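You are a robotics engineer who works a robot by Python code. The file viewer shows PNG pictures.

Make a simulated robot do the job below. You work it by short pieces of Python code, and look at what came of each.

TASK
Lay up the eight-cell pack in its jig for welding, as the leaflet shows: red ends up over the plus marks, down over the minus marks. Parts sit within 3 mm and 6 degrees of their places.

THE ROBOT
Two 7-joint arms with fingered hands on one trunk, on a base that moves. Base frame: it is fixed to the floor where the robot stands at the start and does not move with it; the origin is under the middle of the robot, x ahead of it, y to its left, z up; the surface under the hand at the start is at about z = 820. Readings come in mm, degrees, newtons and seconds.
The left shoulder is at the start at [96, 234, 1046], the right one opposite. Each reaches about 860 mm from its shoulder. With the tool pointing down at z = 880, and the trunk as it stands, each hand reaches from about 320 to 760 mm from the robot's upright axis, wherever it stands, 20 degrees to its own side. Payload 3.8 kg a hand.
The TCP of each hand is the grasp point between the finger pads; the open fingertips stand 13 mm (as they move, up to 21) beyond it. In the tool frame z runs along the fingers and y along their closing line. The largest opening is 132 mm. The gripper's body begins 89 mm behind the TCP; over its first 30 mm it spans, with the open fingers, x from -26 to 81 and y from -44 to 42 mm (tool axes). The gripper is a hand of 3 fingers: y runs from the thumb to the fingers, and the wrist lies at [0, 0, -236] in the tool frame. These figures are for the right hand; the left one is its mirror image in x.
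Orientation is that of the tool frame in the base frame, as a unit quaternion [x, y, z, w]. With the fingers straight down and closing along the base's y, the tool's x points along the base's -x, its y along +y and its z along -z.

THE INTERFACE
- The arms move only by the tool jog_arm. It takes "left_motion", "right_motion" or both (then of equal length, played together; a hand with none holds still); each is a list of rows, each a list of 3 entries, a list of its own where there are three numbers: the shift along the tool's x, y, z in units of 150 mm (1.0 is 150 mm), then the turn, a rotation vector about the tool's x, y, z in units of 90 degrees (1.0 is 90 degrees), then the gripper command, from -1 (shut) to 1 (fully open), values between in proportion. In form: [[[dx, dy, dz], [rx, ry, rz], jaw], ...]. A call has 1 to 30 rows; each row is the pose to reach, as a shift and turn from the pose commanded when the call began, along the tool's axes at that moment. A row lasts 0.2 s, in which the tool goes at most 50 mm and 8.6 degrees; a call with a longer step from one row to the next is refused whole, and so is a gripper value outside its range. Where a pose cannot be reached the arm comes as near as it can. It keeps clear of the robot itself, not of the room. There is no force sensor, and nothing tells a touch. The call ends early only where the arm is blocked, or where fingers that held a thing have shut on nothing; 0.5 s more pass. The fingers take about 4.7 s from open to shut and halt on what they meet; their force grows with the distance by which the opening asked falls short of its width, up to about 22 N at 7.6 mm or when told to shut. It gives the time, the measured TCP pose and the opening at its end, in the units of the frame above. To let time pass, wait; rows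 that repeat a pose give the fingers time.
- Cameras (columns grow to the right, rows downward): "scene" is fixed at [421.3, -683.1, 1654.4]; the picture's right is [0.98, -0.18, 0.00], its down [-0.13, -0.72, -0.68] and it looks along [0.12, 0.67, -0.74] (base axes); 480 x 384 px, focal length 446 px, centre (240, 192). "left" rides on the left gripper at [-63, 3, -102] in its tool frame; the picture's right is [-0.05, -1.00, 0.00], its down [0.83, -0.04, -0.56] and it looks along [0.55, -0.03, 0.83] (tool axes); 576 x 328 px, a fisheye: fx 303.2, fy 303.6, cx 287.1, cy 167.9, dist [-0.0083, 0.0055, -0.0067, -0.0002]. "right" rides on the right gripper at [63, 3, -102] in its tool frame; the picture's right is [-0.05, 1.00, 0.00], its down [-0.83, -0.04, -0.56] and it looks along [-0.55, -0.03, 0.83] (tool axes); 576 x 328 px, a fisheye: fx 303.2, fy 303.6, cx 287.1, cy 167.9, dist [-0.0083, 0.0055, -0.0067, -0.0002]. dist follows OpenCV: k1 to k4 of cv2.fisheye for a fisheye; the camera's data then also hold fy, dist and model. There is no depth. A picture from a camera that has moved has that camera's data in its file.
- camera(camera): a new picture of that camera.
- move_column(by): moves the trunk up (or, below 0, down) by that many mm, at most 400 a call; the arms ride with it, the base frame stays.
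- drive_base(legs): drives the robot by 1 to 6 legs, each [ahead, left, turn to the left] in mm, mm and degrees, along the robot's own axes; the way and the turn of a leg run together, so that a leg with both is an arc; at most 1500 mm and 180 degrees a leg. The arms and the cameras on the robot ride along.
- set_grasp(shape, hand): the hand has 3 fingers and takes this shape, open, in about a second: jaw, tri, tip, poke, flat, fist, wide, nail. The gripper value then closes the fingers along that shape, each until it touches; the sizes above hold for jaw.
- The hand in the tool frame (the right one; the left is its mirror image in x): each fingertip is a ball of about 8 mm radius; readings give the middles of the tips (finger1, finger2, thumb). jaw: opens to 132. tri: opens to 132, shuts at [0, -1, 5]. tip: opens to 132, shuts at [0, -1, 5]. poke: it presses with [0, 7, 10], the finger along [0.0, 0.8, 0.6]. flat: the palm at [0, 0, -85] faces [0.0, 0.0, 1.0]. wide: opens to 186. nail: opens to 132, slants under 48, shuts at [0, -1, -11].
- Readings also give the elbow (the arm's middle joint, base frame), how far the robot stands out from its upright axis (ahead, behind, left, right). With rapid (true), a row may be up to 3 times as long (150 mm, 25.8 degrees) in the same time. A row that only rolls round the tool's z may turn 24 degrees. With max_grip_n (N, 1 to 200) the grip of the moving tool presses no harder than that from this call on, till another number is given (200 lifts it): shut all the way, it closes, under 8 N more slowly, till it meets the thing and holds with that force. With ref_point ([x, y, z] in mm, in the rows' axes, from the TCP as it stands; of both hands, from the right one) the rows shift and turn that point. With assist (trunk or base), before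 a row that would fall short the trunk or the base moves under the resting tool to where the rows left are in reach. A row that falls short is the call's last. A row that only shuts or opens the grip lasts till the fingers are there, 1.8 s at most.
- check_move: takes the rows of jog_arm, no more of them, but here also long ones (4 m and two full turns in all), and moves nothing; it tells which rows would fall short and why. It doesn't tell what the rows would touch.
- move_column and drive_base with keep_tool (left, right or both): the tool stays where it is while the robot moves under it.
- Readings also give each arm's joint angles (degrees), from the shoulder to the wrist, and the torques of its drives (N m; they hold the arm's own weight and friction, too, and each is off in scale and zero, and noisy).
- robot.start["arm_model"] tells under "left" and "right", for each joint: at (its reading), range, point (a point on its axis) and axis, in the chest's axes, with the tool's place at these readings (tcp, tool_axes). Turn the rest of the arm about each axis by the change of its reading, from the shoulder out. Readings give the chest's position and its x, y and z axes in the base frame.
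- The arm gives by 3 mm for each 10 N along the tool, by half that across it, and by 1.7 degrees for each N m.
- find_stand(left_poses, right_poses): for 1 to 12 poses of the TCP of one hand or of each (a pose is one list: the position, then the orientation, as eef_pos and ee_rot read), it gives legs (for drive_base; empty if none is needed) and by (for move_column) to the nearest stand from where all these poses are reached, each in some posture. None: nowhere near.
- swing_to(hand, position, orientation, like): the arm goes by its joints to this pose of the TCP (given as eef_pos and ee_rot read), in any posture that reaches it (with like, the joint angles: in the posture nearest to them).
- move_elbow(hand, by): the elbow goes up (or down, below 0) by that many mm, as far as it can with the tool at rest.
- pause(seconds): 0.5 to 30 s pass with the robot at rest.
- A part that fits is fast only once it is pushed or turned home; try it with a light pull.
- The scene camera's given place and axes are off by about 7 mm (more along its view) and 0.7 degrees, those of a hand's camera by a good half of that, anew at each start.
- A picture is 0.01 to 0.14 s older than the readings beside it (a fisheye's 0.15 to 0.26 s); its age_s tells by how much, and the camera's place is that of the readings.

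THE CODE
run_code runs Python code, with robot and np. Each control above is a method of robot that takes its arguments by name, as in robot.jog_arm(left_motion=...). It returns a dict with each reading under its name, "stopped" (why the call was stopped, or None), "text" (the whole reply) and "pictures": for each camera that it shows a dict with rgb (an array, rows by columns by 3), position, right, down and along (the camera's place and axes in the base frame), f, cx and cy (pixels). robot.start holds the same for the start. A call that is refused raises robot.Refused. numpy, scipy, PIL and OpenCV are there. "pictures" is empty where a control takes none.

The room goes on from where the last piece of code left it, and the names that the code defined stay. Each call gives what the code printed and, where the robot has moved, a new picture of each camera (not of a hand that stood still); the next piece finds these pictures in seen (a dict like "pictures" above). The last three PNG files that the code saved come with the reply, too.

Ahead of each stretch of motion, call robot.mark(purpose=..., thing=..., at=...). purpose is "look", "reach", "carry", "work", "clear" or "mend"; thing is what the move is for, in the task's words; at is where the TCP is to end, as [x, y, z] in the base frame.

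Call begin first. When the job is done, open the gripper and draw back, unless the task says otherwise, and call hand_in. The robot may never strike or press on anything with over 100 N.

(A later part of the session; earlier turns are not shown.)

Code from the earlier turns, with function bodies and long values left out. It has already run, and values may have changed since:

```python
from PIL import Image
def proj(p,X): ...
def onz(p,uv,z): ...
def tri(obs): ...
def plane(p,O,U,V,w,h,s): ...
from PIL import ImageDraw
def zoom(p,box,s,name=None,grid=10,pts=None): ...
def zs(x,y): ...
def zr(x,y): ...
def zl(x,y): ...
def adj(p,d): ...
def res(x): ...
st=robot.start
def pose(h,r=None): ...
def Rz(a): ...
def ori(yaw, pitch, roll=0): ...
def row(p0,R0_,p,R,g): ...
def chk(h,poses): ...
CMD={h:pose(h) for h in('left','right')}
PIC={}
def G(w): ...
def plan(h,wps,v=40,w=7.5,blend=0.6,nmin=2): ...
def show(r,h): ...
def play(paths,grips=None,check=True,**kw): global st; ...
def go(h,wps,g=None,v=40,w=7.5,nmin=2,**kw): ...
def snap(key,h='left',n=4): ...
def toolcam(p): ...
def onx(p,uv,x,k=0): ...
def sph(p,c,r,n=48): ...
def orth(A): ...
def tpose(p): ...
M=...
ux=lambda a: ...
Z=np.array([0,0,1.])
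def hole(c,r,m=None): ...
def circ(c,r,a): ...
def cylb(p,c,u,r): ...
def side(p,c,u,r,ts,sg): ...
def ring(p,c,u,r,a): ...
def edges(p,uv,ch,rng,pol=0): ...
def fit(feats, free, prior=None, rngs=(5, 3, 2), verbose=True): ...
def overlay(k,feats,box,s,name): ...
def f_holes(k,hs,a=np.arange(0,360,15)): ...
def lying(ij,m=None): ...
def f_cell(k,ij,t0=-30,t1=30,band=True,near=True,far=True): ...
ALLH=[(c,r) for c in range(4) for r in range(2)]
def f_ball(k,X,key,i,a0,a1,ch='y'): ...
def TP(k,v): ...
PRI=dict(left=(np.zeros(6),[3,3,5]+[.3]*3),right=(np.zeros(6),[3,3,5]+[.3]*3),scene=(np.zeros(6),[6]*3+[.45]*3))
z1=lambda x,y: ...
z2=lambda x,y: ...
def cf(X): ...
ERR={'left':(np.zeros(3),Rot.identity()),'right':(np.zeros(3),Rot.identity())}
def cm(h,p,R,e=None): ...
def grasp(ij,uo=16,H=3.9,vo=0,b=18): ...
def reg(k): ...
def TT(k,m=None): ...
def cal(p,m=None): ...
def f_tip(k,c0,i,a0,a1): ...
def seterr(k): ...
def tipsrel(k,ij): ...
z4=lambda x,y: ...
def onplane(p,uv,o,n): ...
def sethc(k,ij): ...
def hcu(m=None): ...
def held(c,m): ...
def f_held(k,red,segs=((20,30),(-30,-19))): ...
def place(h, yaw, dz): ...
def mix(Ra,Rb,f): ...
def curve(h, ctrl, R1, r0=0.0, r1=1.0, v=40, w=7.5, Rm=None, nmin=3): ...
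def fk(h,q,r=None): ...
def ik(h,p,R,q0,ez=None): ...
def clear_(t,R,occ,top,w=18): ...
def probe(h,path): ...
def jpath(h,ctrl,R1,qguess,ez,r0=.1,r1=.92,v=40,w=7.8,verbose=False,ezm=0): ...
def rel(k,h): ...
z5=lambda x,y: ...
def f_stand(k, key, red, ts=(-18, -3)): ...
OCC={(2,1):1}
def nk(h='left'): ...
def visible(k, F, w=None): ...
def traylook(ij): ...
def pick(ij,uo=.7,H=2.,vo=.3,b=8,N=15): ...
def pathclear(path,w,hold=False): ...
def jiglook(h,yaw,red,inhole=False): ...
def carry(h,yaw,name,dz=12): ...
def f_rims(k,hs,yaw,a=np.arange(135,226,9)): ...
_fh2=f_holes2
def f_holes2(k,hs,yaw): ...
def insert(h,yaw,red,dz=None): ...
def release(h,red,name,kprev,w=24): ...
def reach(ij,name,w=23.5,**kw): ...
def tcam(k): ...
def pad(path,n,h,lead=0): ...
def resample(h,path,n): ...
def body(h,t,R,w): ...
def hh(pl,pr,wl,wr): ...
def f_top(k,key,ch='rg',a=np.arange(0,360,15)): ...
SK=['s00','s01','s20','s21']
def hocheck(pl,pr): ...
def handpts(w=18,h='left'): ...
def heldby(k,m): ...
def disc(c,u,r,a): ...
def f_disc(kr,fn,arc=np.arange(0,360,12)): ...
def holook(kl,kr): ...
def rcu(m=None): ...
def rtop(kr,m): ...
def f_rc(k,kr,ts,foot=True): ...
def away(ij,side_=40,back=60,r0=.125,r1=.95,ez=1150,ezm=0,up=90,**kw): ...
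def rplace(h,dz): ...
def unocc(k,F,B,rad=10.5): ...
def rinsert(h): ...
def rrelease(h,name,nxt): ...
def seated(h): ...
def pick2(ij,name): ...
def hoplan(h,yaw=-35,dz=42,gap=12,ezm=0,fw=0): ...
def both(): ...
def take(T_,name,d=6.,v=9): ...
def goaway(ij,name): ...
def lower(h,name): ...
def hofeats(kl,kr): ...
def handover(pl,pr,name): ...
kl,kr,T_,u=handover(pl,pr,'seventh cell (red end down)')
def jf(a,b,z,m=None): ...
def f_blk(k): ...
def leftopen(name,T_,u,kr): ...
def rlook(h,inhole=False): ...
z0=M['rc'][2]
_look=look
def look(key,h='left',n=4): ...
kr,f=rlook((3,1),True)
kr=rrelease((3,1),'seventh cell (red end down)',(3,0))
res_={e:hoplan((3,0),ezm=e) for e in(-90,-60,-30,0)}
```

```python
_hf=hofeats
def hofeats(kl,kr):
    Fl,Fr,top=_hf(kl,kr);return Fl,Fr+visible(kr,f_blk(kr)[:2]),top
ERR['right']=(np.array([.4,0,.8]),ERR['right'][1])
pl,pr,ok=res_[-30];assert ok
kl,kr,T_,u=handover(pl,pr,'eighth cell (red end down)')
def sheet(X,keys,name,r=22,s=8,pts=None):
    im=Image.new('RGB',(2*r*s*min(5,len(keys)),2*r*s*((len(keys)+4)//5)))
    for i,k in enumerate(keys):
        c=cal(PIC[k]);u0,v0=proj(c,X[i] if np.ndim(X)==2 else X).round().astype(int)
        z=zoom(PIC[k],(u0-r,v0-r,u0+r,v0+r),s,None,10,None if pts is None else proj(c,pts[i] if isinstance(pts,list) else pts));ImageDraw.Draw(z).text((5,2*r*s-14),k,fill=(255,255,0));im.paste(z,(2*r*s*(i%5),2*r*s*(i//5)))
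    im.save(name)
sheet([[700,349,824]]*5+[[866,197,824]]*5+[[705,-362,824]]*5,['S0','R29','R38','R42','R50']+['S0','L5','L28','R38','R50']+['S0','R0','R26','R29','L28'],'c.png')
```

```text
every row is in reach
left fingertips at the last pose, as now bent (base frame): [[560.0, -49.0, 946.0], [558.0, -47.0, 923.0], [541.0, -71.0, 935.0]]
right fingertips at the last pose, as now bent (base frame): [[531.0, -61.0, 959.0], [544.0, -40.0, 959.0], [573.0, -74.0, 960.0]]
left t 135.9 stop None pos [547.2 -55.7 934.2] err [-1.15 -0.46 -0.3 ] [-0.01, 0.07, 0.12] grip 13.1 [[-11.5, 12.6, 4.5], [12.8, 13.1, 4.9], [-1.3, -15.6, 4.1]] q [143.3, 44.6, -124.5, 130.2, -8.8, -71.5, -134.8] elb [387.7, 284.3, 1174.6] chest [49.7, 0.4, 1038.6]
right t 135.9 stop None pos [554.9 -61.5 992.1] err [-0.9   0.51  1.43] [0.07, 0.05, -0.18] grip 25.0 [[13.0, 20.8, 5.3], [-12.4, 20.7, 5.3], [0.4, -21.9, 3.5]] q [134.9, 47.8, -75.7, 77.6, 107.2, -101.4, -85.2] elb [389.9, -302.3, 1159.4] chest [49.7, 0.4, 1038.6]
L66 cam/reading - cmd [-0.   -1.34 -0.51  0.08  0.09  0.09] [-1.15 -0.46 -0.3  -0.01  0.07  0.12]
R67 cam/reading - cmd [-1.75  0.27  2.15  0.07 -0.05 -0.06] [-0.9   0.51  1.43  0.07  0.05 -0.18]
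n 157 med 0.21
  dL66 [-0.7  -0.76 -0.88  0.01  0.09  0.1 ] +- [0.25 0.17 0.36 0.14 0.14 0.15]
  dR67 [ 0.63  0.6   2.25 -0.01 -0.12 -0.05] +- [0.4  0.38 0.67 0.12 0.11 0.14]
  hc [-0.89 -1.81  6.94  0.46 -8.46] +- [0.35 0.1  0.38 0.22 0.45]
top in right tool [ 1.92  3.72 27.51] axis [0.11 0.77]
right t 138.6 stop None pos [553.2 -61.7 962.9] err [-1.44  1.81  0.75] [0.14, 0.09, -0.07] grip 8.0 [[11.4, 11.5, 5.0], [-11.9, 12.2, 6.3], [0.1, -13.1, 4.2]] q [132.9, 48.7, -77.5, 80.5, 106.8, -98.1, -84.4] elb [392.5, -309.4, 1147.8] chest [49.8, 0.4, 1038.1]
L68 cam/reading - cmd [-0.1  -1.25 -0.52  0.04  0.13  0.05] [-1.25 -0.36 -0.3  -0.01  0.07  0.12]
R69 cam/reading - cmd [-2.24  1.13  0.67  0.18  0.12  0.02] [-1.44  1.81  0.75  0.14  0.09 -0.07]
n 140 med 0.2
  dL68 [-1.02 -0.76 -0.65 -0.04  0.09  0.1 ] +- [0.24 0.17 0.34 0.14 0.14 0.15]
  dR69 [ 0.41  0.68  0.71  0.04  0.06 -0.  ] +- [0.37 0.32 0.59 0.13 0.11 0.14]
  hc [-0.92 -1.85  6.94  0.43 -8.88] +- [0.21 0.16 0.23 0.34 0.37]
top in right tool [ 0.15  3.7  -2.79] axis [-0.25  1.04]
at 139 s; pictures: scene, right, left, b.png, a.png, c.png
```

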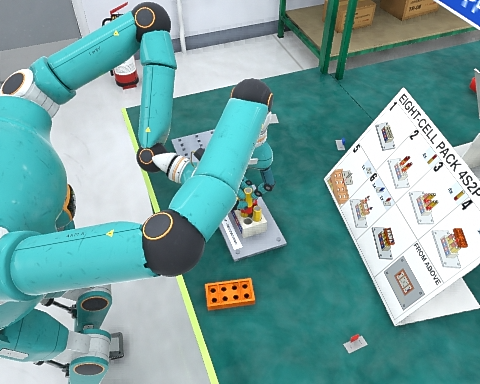

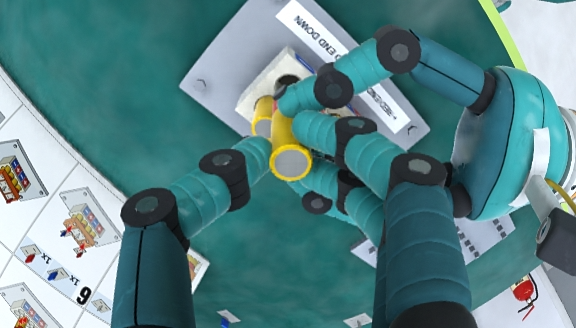

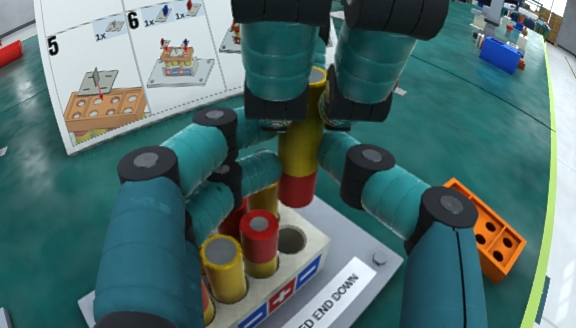

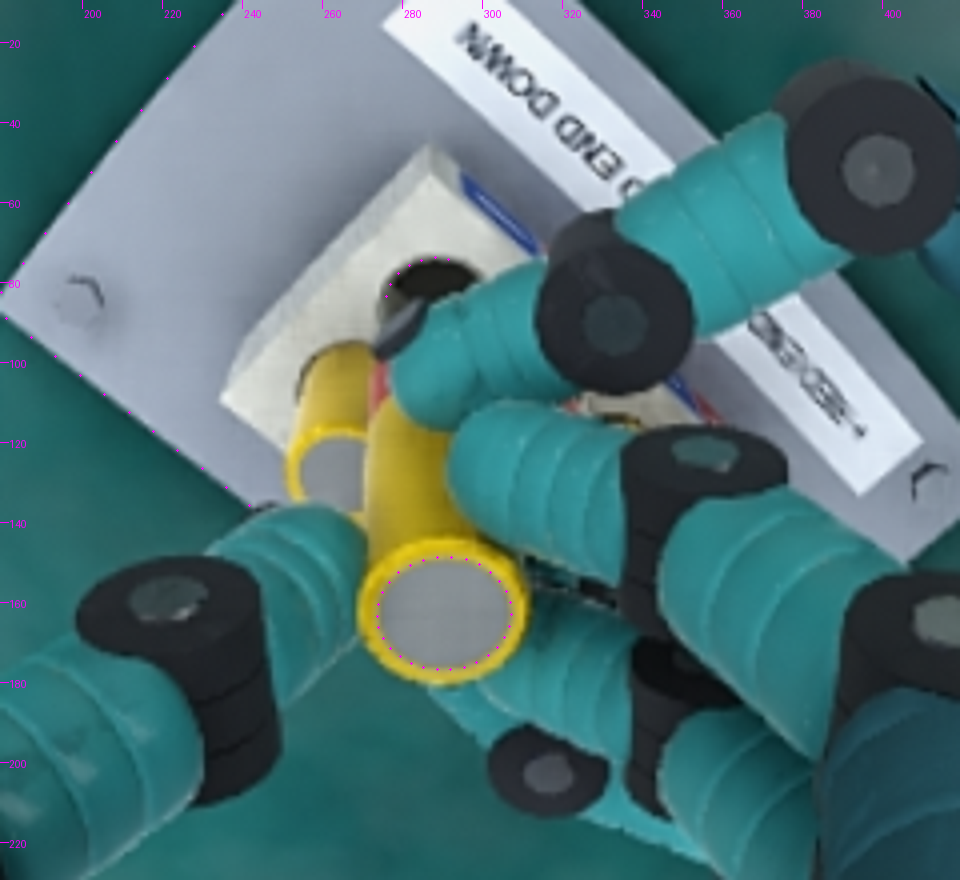

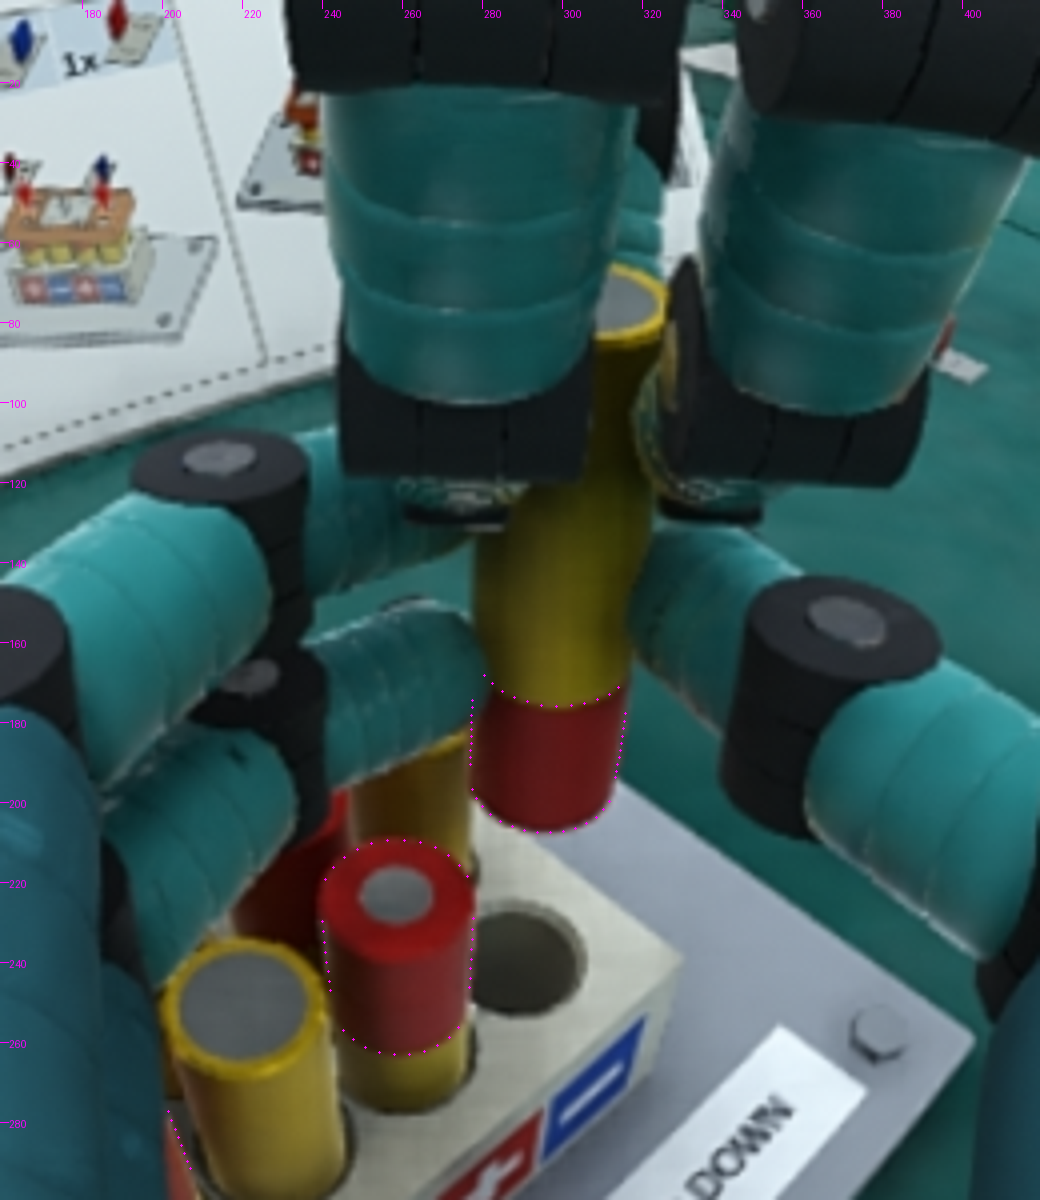

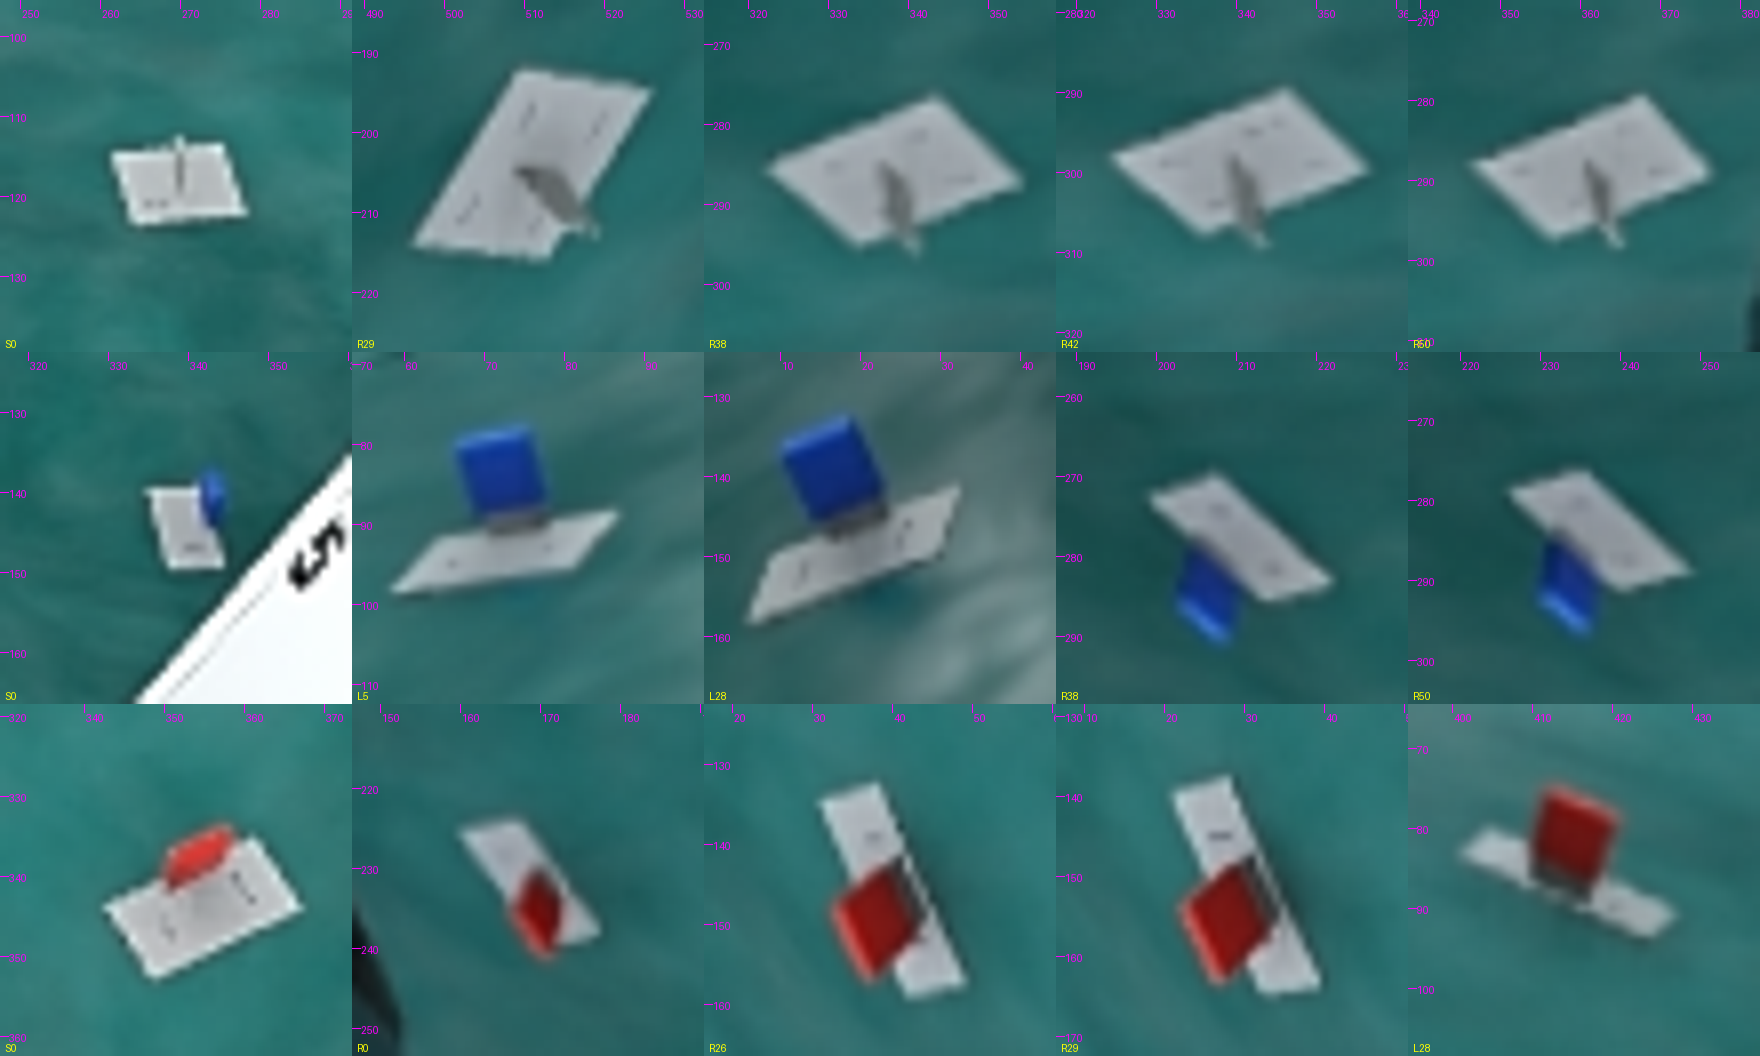

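```python
def sp(k,X,i,x,y,r=22,s=8):
    c=cal(PIC[k]);u0,v0=proj(c,X).round().astype(int);return c,np.array([u0-r+(x-2*r*s*(i%5))/s-.5,v0-r+(y-2*r*s*(i//5))/s-.5])
KS=['S0','R29','R38','R42','R50']+['S0','L5','L28','R38','R50']+['S0','R0','R26','R29','L28'];XS=[[700,349,824]]*5+[[866,197,824]]*5+[[705,-362,824]]*5
def tt(*pts):
    obs=[]
    for x,y in pts:
        i=x//352+5*(y//352);obs.append(sp(KS[i],XS[i],i,x,y))
    X,r=tri(obs);print(X,np.abs(r).max());return X
print('mid');mc=[tt((133,226),(519,67),(936,93),(1286,87),(1645,93)),tt((249,213),(410,246),(765,170),(1109,156),(1468,163)),tt((222,143),(548,260),(858,247),(1201,237),(1552,241)),tt((110,152),(653,90),(1024,184),(1371,170),(1712,175))]
mf=[tt((181,193),(514,168),(881,161),(1229,152),(1586,157)),tt((179,135),(598,238),(918,256),(1268,248),(1622,249))]
print('blue');bc=[tt((170,570),(575,567),(941,556),(1215,473),(1584,469)),tt((226,568),(621,509),(963,484),(1146,495),(1506,490)),tt((144,489),(388,592),(746,626),(1335,581),(1694,572)),tt((438,537),(771,556),(1264,602),(1620,592))]
bf=[tt((530,427),(852,416),(1176,608),(1538,596)),tt((455,442),(779,445),(1226,643),(1588,634))]
print('red');rc_=[tt((102,906),(520,818),(879,781),(1230,774),(1656,938)),tt((154,980),(458,830),(818,800),(1171,793),(1678,912)),tt((305,907),(908,1000),(1265,997),(1487,826)),tt((253,836),(602,933),(967,984),(1323,987),(1459,853))]
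rf=[tt((166,862),(831,910),(1178,910),(1620,817)),tt((230,827),(546,962),(872,981),(1222,985),(1549,787))]
PART={}
for n,c,f in(('mid',mc,mf),('blue',[bc[0],bc[1],bc[3],bc[2]],bf),('red',rc_,rf)):
    c=np.array(c);e=np.roll(c,-1,0)-c;print(n,c.mean(0),np.linalg.norm(e[:,:2],axis=1),np.degrees(np.arctan2(e[:,1],e[:,0])),'fin',np.mean(f,0),f[1]-f[0]);PART[n]=(c.mean(0),np.mean(f,0))
def P7(p,R):return [float(x) for x in np.r_[p,R.as_quat()]]
print(robot.find_stand(left_poses=[P7([700,349,836],ori(-100,0)),P7([700,349,900],ori(-100,0))])['text'])
print(robot.find_stand(left_poses=[P7([700,349,836],ori(-100,0)),P7([875,197,836],ori(-100,0)),P7([875,197,880],ori(-100,0)),P7([565,-65,950],ori(11,0))],right_poses=[P7([705,-355,836],ori(15,0)),P7([549,15,950],ori(11,0))])['text'])
print(robot.find_stand(right_poses=[P7([705,-355,836],ori(15,0)),P7([549,15,950],ori(11,0))])['text'])
```

```text
mid
[675.48 326.94 822.95] 0.5
[721.85 332.84 818.38] 1.0
[719.37 369.65 823.47] 0.4
[676.5  369.87 823.78] 0.6
[697.38 342.05 823.1 ] 0.6
[697.16 353.14 842.86] 0.6
blue
[858.66 185.51 818.02] 1.3
[878.2  182.19 818.85] 1.3
[862.66 227.3  819.87] 1.3
[886.1  226.91 818.62] 0.9
[880.92 198.01 838.3 ] 0.9
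[880.65 213.72 839.23] 1.0
red
[ 686.03 -361.5   819.  ] 1.1
[ 692.08 -381.62  818.28] 0.8
[ 734.87 -370.54  818.98] 1.1
[ 728.68 -351.13  819.05] 1.0
[ 700.29 -361.49  839.8 ] 0.8
[ 716.12 -356.66  839.77] 0.8
mid [698.3  349.83 822.14] [46.75 36.89 42.87 42.94] [  7.25  93.86 179.71 -91.36] fin [697.27 347.59 832.98] [-0.22 11.09 19.76]
blue [871.4  205.48 818.84] [19.83 45.41 23.44 41.99] [ -9.63  79.99 179.05 -95.47] fin [880.79 205.86 838.76] [-0.27 15.71  0.93]
red [ 710.42 -366.2   818.83] [21.01 44.21 20.37 43.89] [ -73.26   14.52  107.7  -166.34] fin [ 708.21 -359.08  839.78] [15.83  4.84 -0.03]
legs: [[150.0, 0.0, 0.0]]
by: 0.0
legs: [[300.0, -75.0, 0.0], [0.0, 0.0, -15.0]]
by: 100.0
legs: [[150.0, 75.0, 0.0]]
by: 0.0
at 139 s; pictures: scene
```

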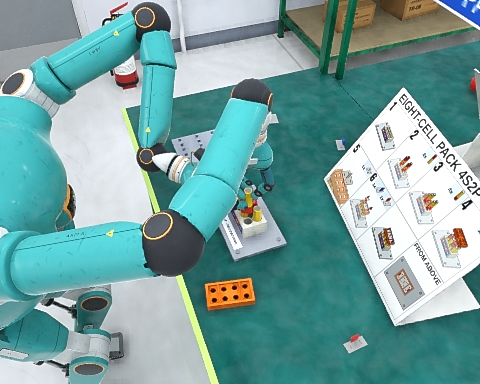

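```python
zoom(PIC['S0'],(0,200,240,384),7,'a.png',20)
im=Image.new('RGB',(1728,1400));im.paste(zoom(PIC['L0'],(0,128,576,328),3,None,20),(0,0));im.paste(zoom(PIC['R0'],(0,0,576,260),3,None,20),(0,610));im.save('b.png')
im=Image.new('RGB',(1728,1300));im.paste(zoom(PIC['L1'],(0,178,576,328),3,None,20),(0,0));im.paste(zoom(PIC['L2'],(0,188,576,328),3,None,20),(0,455));im.paste(zoom(PIC['L8'],(0,188,576,328),3,None,20),(0,880));im.save('c.png')
print(st['stands out'],st['trunk travel left (down, up)'],st['chest axes'])
```

```text
[608.0, 280.0, 361.0, 375.0] [-339.0, 142.0] [[0.8665, 0.0, -0.4992], [0.0, 1.0, 0.0], [0.4992, 0.0, 0.8665]]
at 139 s; pictures: a.png, b.png, c.png
```

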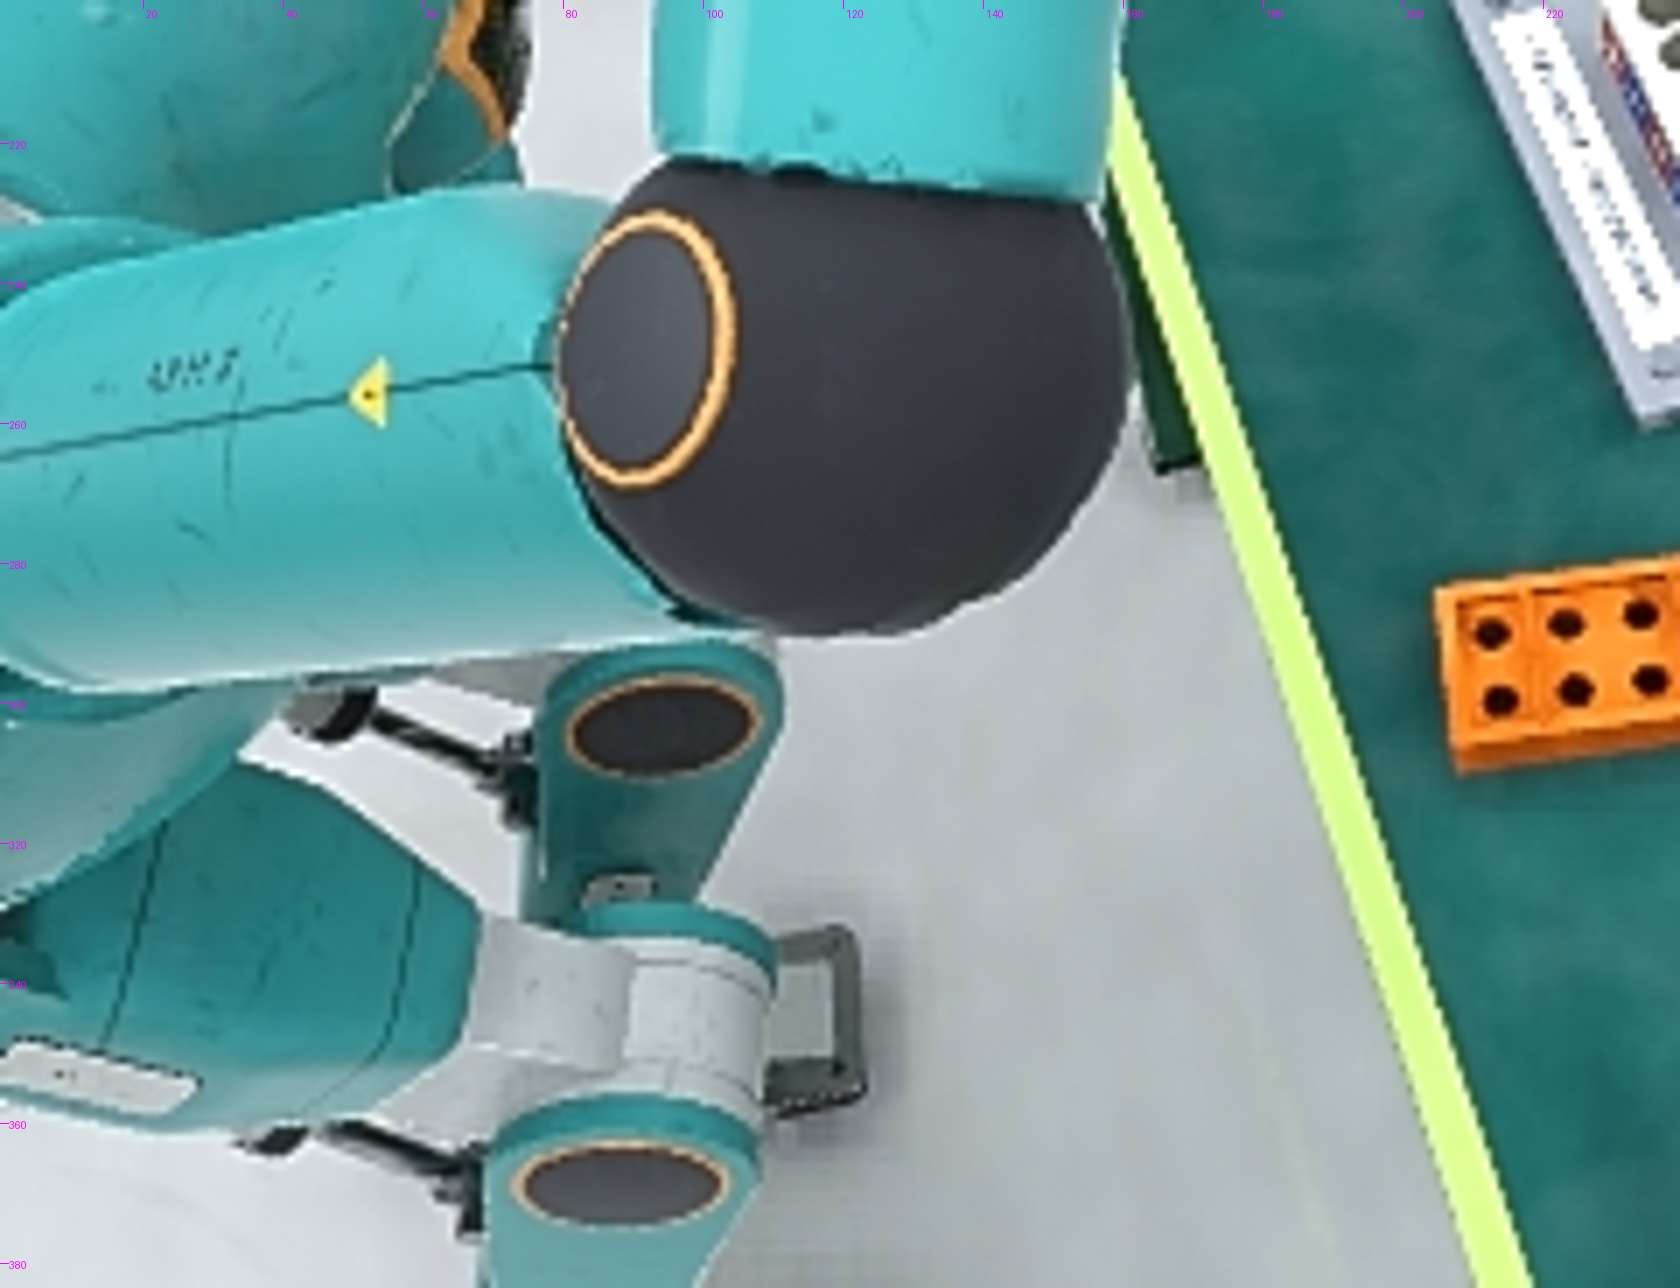

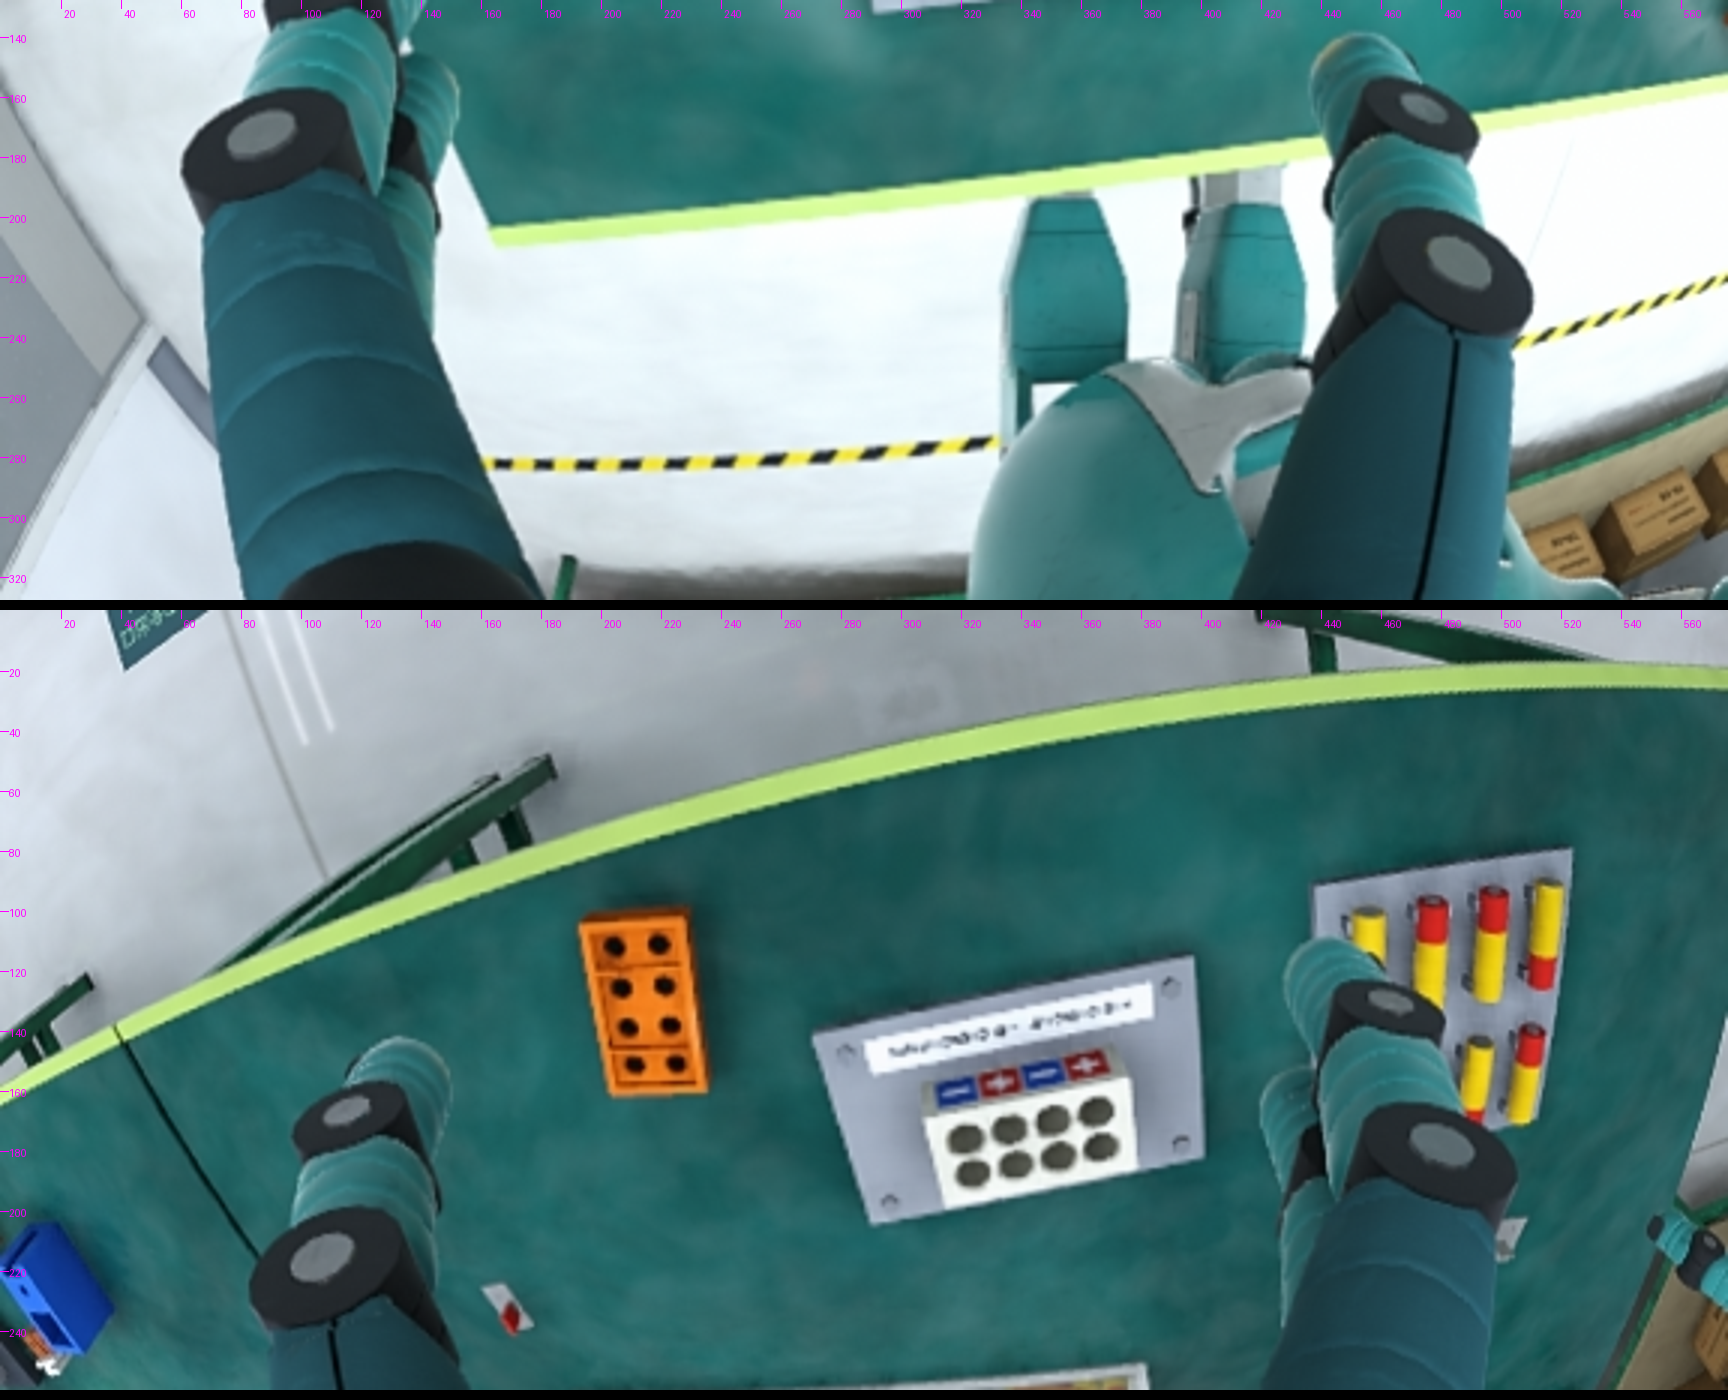

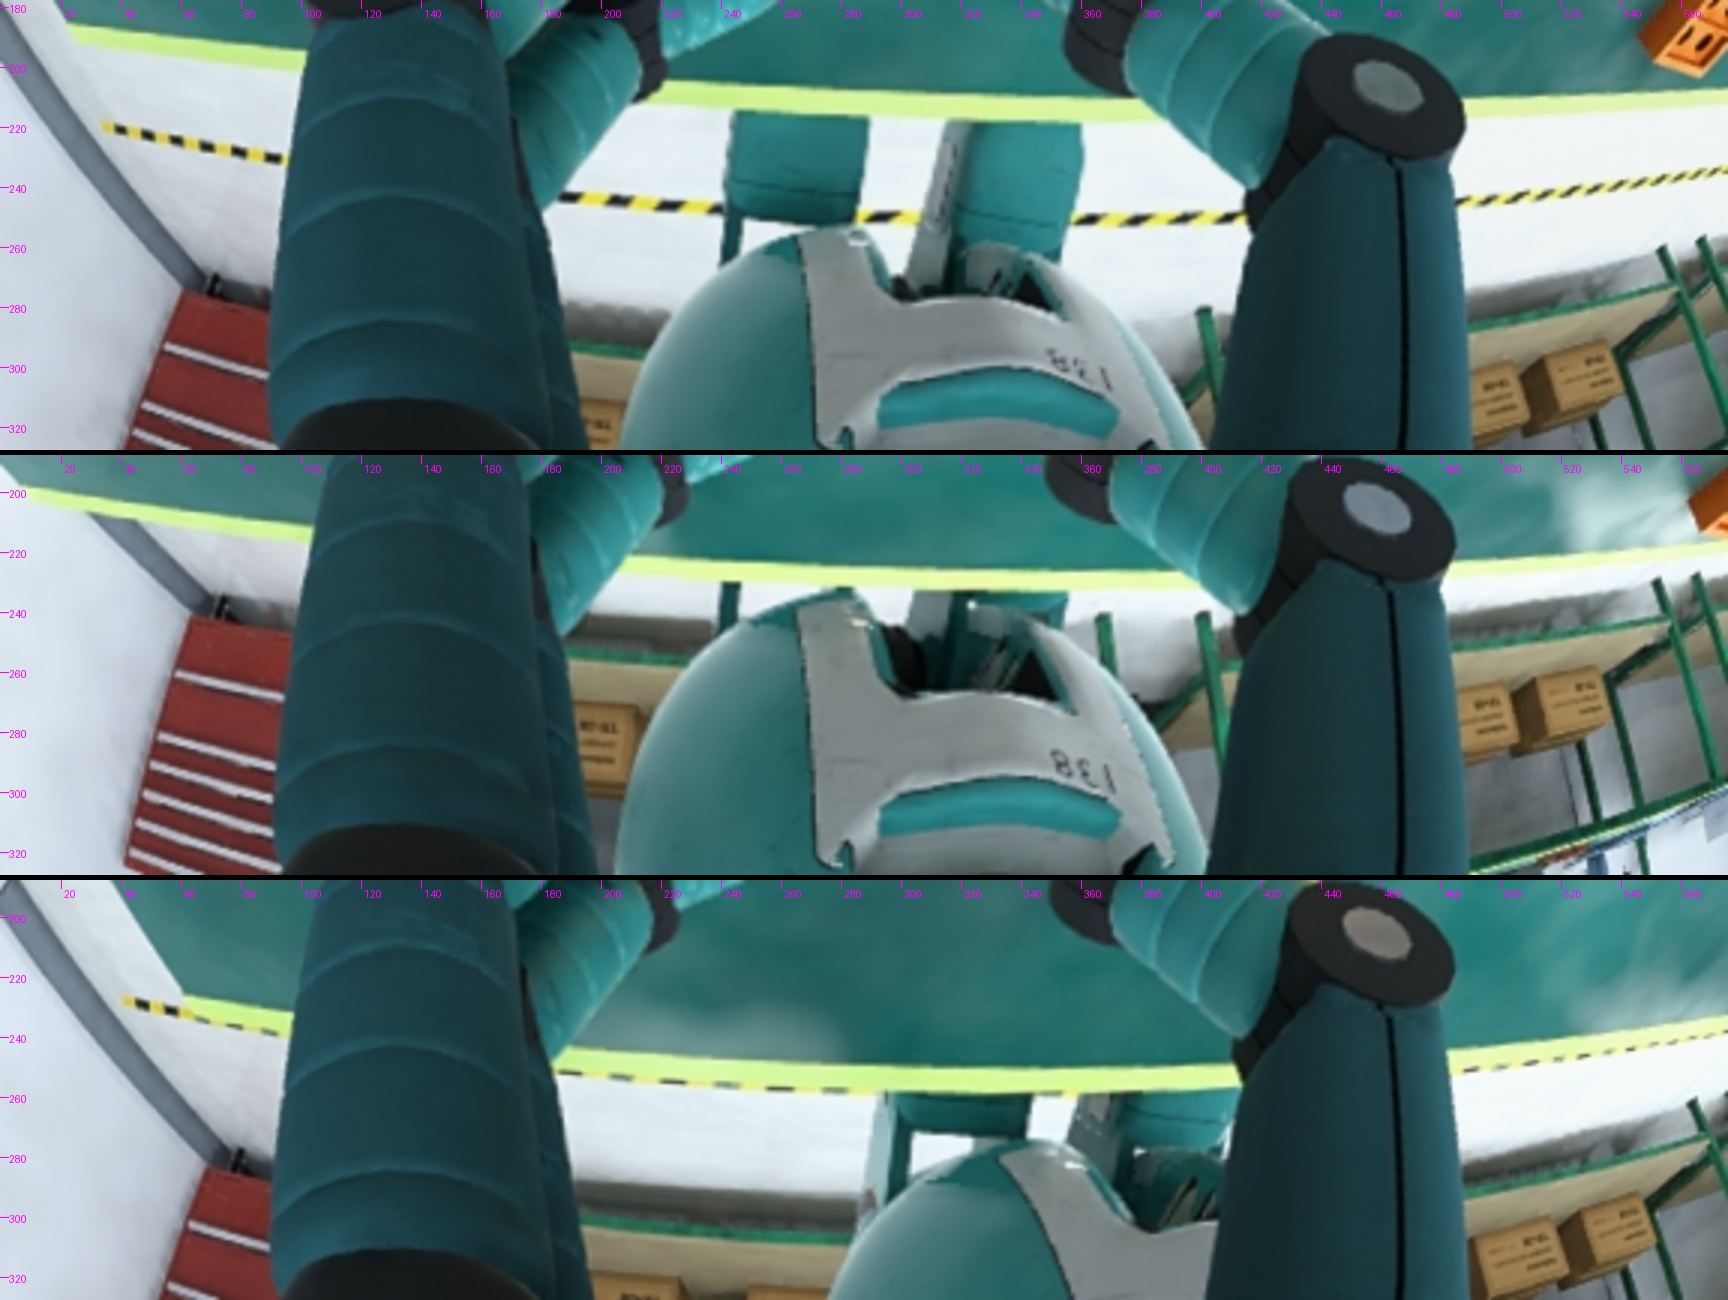

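```python
C={k:cal(PIC[k]) for k in('S0','L0','L1','L2','L8','R0')}
print('belly low corner',tri([(C['L0'],[1105/3,128+372/3]),(C['L1'],[798/3,178+236/3]),(C['L2'],[795/3,188+(606-455)/3]),(C['L8'],[1000/3,188+(1157-880)/3])]))
print('belly tip',tri([(C['L0'],[1165/3,128+359/3]),(C['L1'],[858/3,178+229/3]),(C['L2'],[852/3,188+(590-455)/3]),(C['L8'],[1058/3,188+(1142-880)/3])]))
print('chest plate',tri([(C['L0'],[1215/3,128+490/3]),(C['L1'],[825/3,178+446/3]),(C['L2'],[830/3,188+(865-455)/3])]))
for n,uv,y in[('knee r',(110,342),-100),('knee l',(111,298),100),('thigh r',(34,308),-70),('chest front',(76,200),0),('chest front',(73,218),-30),('chest front',(68,175),0)]:print(n,onx(C['S0'],np.array(uv,float),y,1))
print('toe',onz(C['S0'],np.array([122.,345]),15),'legs',onz(C['R0'],np.array([[184,52],[419,2.]]),0),onz(C['S0'],np.array([167.,266]),0))
print('edge',onz(C['S0'],np.array([[158.,218],[211,383]]),819))
for d in(0,):
  for nm,h,poses in[('mid','left',[P7([698,349,836],ori(-90,0))]),('mid','left',[P7([698,349,836],ori(90,0))]),('blue','left',[P7([881,206,836],ori(83,0))]),('blue','left',[P7([881,206,836],ori(-97,0))]),('red','right',[P7([708,-359,836],ori(15,0))]),('cap','right',[P7([486,-217,836],ori(0,0)),P7([557,-25,930],ori(101,0))])]:
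    print(nm,robot.find_stand(**{h+'_poses':poses})['text'].replace('\n',' '))
```

```text
belly low corner (array([ 37.34,  99.75, 697.05]), [array([-0.9, -0.4]), array([ 0.1, -0.1]), array([0.7, 0.5]), array([0.1, 0.3])])
belly tip (array([ 46.12,  59.21, 688.43]), [array([-4.4, -1.5]), array([ 0.6, -0.6]), array([2.8, 2.6]), array([1.5, 0.9])])
chest plate (array([150.39,  96.4 , 883.58]), [array([-0.8, -0.6]), array([1.3, 0.7]), array([-0.4,  0.2])])
knee r [ 156.94 -100.    450.25]
knee l [135.12 100.   351.7 ]
thigh r [  8.73 -70.   640.1 ]
chest front [184.28   0.   937.47]
chest front [173.99 -30.   914.13]
chest front [ 188.37    0.   1013.82]
toe [106.49  93.12  15.  ] legs [[ 498.69 -545.91    0.  ]
 [ 317.77  438.8     0.  ]] [296.69 430.38   0.  ]
edge [[ 346.3    18.98  819.  ]
 [ 423.23 -392.25  819.  ]]
mid legs: [[150.0, 0.0, 0.0]] by: 0.0
mid legs: [[150.0, 0.0, 0.0]] by: 0.0
blue legs: [[300.0, 0.0, 0.0], [0.0, 0.0, -15.0]] by: 100.0
blue legs: [[300.0, 0.0, 0.0], [0.0, 0.0, -15.0]] by: 100.0
red legs: [[150.0, 0.0, 0.0]] by: 0.0
cap legs: [[75.0, 0.0, 0.0]] by: 0.0
at 139 s; pictures: scene
```

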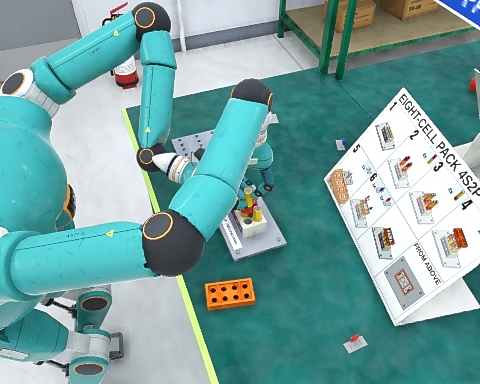

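```python
kl,kr=leftopen('eighth cell (red end down)',T_,u,kr)
assert abs(M['rc'][2]+2)<2
p0,Ra=CMD['left'];b=-Ra.apply([0,0,1.]);b[2]=0;b/=np.linalg.norm(b);l=np.cross(b,Z);g=np.array([575,315,935.])
for ezm in(-20,-50,0):
    pl=jpath('left',[p0+b*60-Z*5,p0+b*75+l*28,g+[-40,-60,10],g],ori(70,0),[145,70,-120,85,-55,85,10],1170,r0=.125,r1=1.,ezm=ezm)
    fine=resample('left',pl,4*len(pl));c_=min(hh(fine,[TT(kr)]*len(fine),30,9));T_,u=rtop(kr,M);Cc=T_-u*np.linspace(0,64,17)[:,None]
    cc=min((np.linalg.norm(body('left',*a,30)[0][:,None]-Cc[None],axis=2)-body('left',*a,30)[1][:,None]-9).min() for a in fine);pc=min(a for a,_ in pathclear(fine,30));pb=probe('left',pl)
    print(len(pl),c_,cc,pc,pb)
    if c_>1 and cc>3 and pc>3 and all('every' in x for x in pb):break
else:raise RuntimeError
robot.mark(purpose='clear',thing='eighth cell (red end down)',at=list(g));play({'left':pl},{'left':[30]*6+[22]*(len(pl)-6)})
kr,f=lower((3,0),'eighth cell (red end down)')
```

```text
[ 0.15  3.7  -2.79  0.68 -0.96]
left t 139.8 stop None pos [547.2 -55.5 934.2] err [-1.15 -0.26 -0.3 ] [-0.01, 0.07, 0.12] grip 29.2 [[-12.1, 22.3, 5.4], [11.8, 22.6, 4.1], [-0.4, -24.5, 4.1]] q [143.4, 44.7, -124.4, 130.3, -8.8, -71.5, -134.8] elb [387.7, 284.3, 1174.6] chest [49.8, 0.4, 1038.1]
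L70 cam/reading - cmd [ 0.14 -1.09 -0.54  0.05  0.13  0.09] [-1.15 -0.26 -0.3  -0.01  0.07  0.12]
R71 cam/reading - cmd [-2.19  1.1   0.68  0.18  0.11 -0.01] [-1.44  1.71  0.75  0.14  0.09 -0.07]
n 149 med 0.16
  dL70 [-0.87 -0.67 -0.73  0.03  0.1   0.08] +- [0.27 0.22 0.38 0.14 0.14 0.15]
  dR71 [ 0.26  0.87  0.67 -0.01  0.03 -0.01] +- [0.4  0.36 0.59 0.13 0.12 0.14]
  rc [-0.07  4.15 -2.57  2.15 -1.91] +- [0.28 0.12 0.42 0.35 0.44]
23 3.4 3.9088795468841457 3 ['left hand would fall short: row 24 (row 24: joint 7 at its end (1 is at the shoulder); short by 1.0 mm and 75.0 degrees; another posture of the arm re', 'every row is in reach']
24 3.4 3.897351120349297 2 ['left hand would fall short: row 25 (row 25: joint 7 at its end (1 is at the shoulder); short by 1.0 mm and 75.0 degrees; another posture of the arm re', 'every row is in reach']
23 3.4 3.9002881904198023 3 ['left hand would fall short: row 24 (row 24: joint 7 at its end (1 is at the shoulder); short by 1.0 mm and 75.0 degrees; another posture of the arm re', 'every row is in reach']
Traceback (most recent call last):
  File "code62", line 11, in <module>
    else:raise RuntimeError
         ^^^^^^^^^^^^^^^^^^
RuntimeError
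at 140 s; pictures: scene, left, c.png
```

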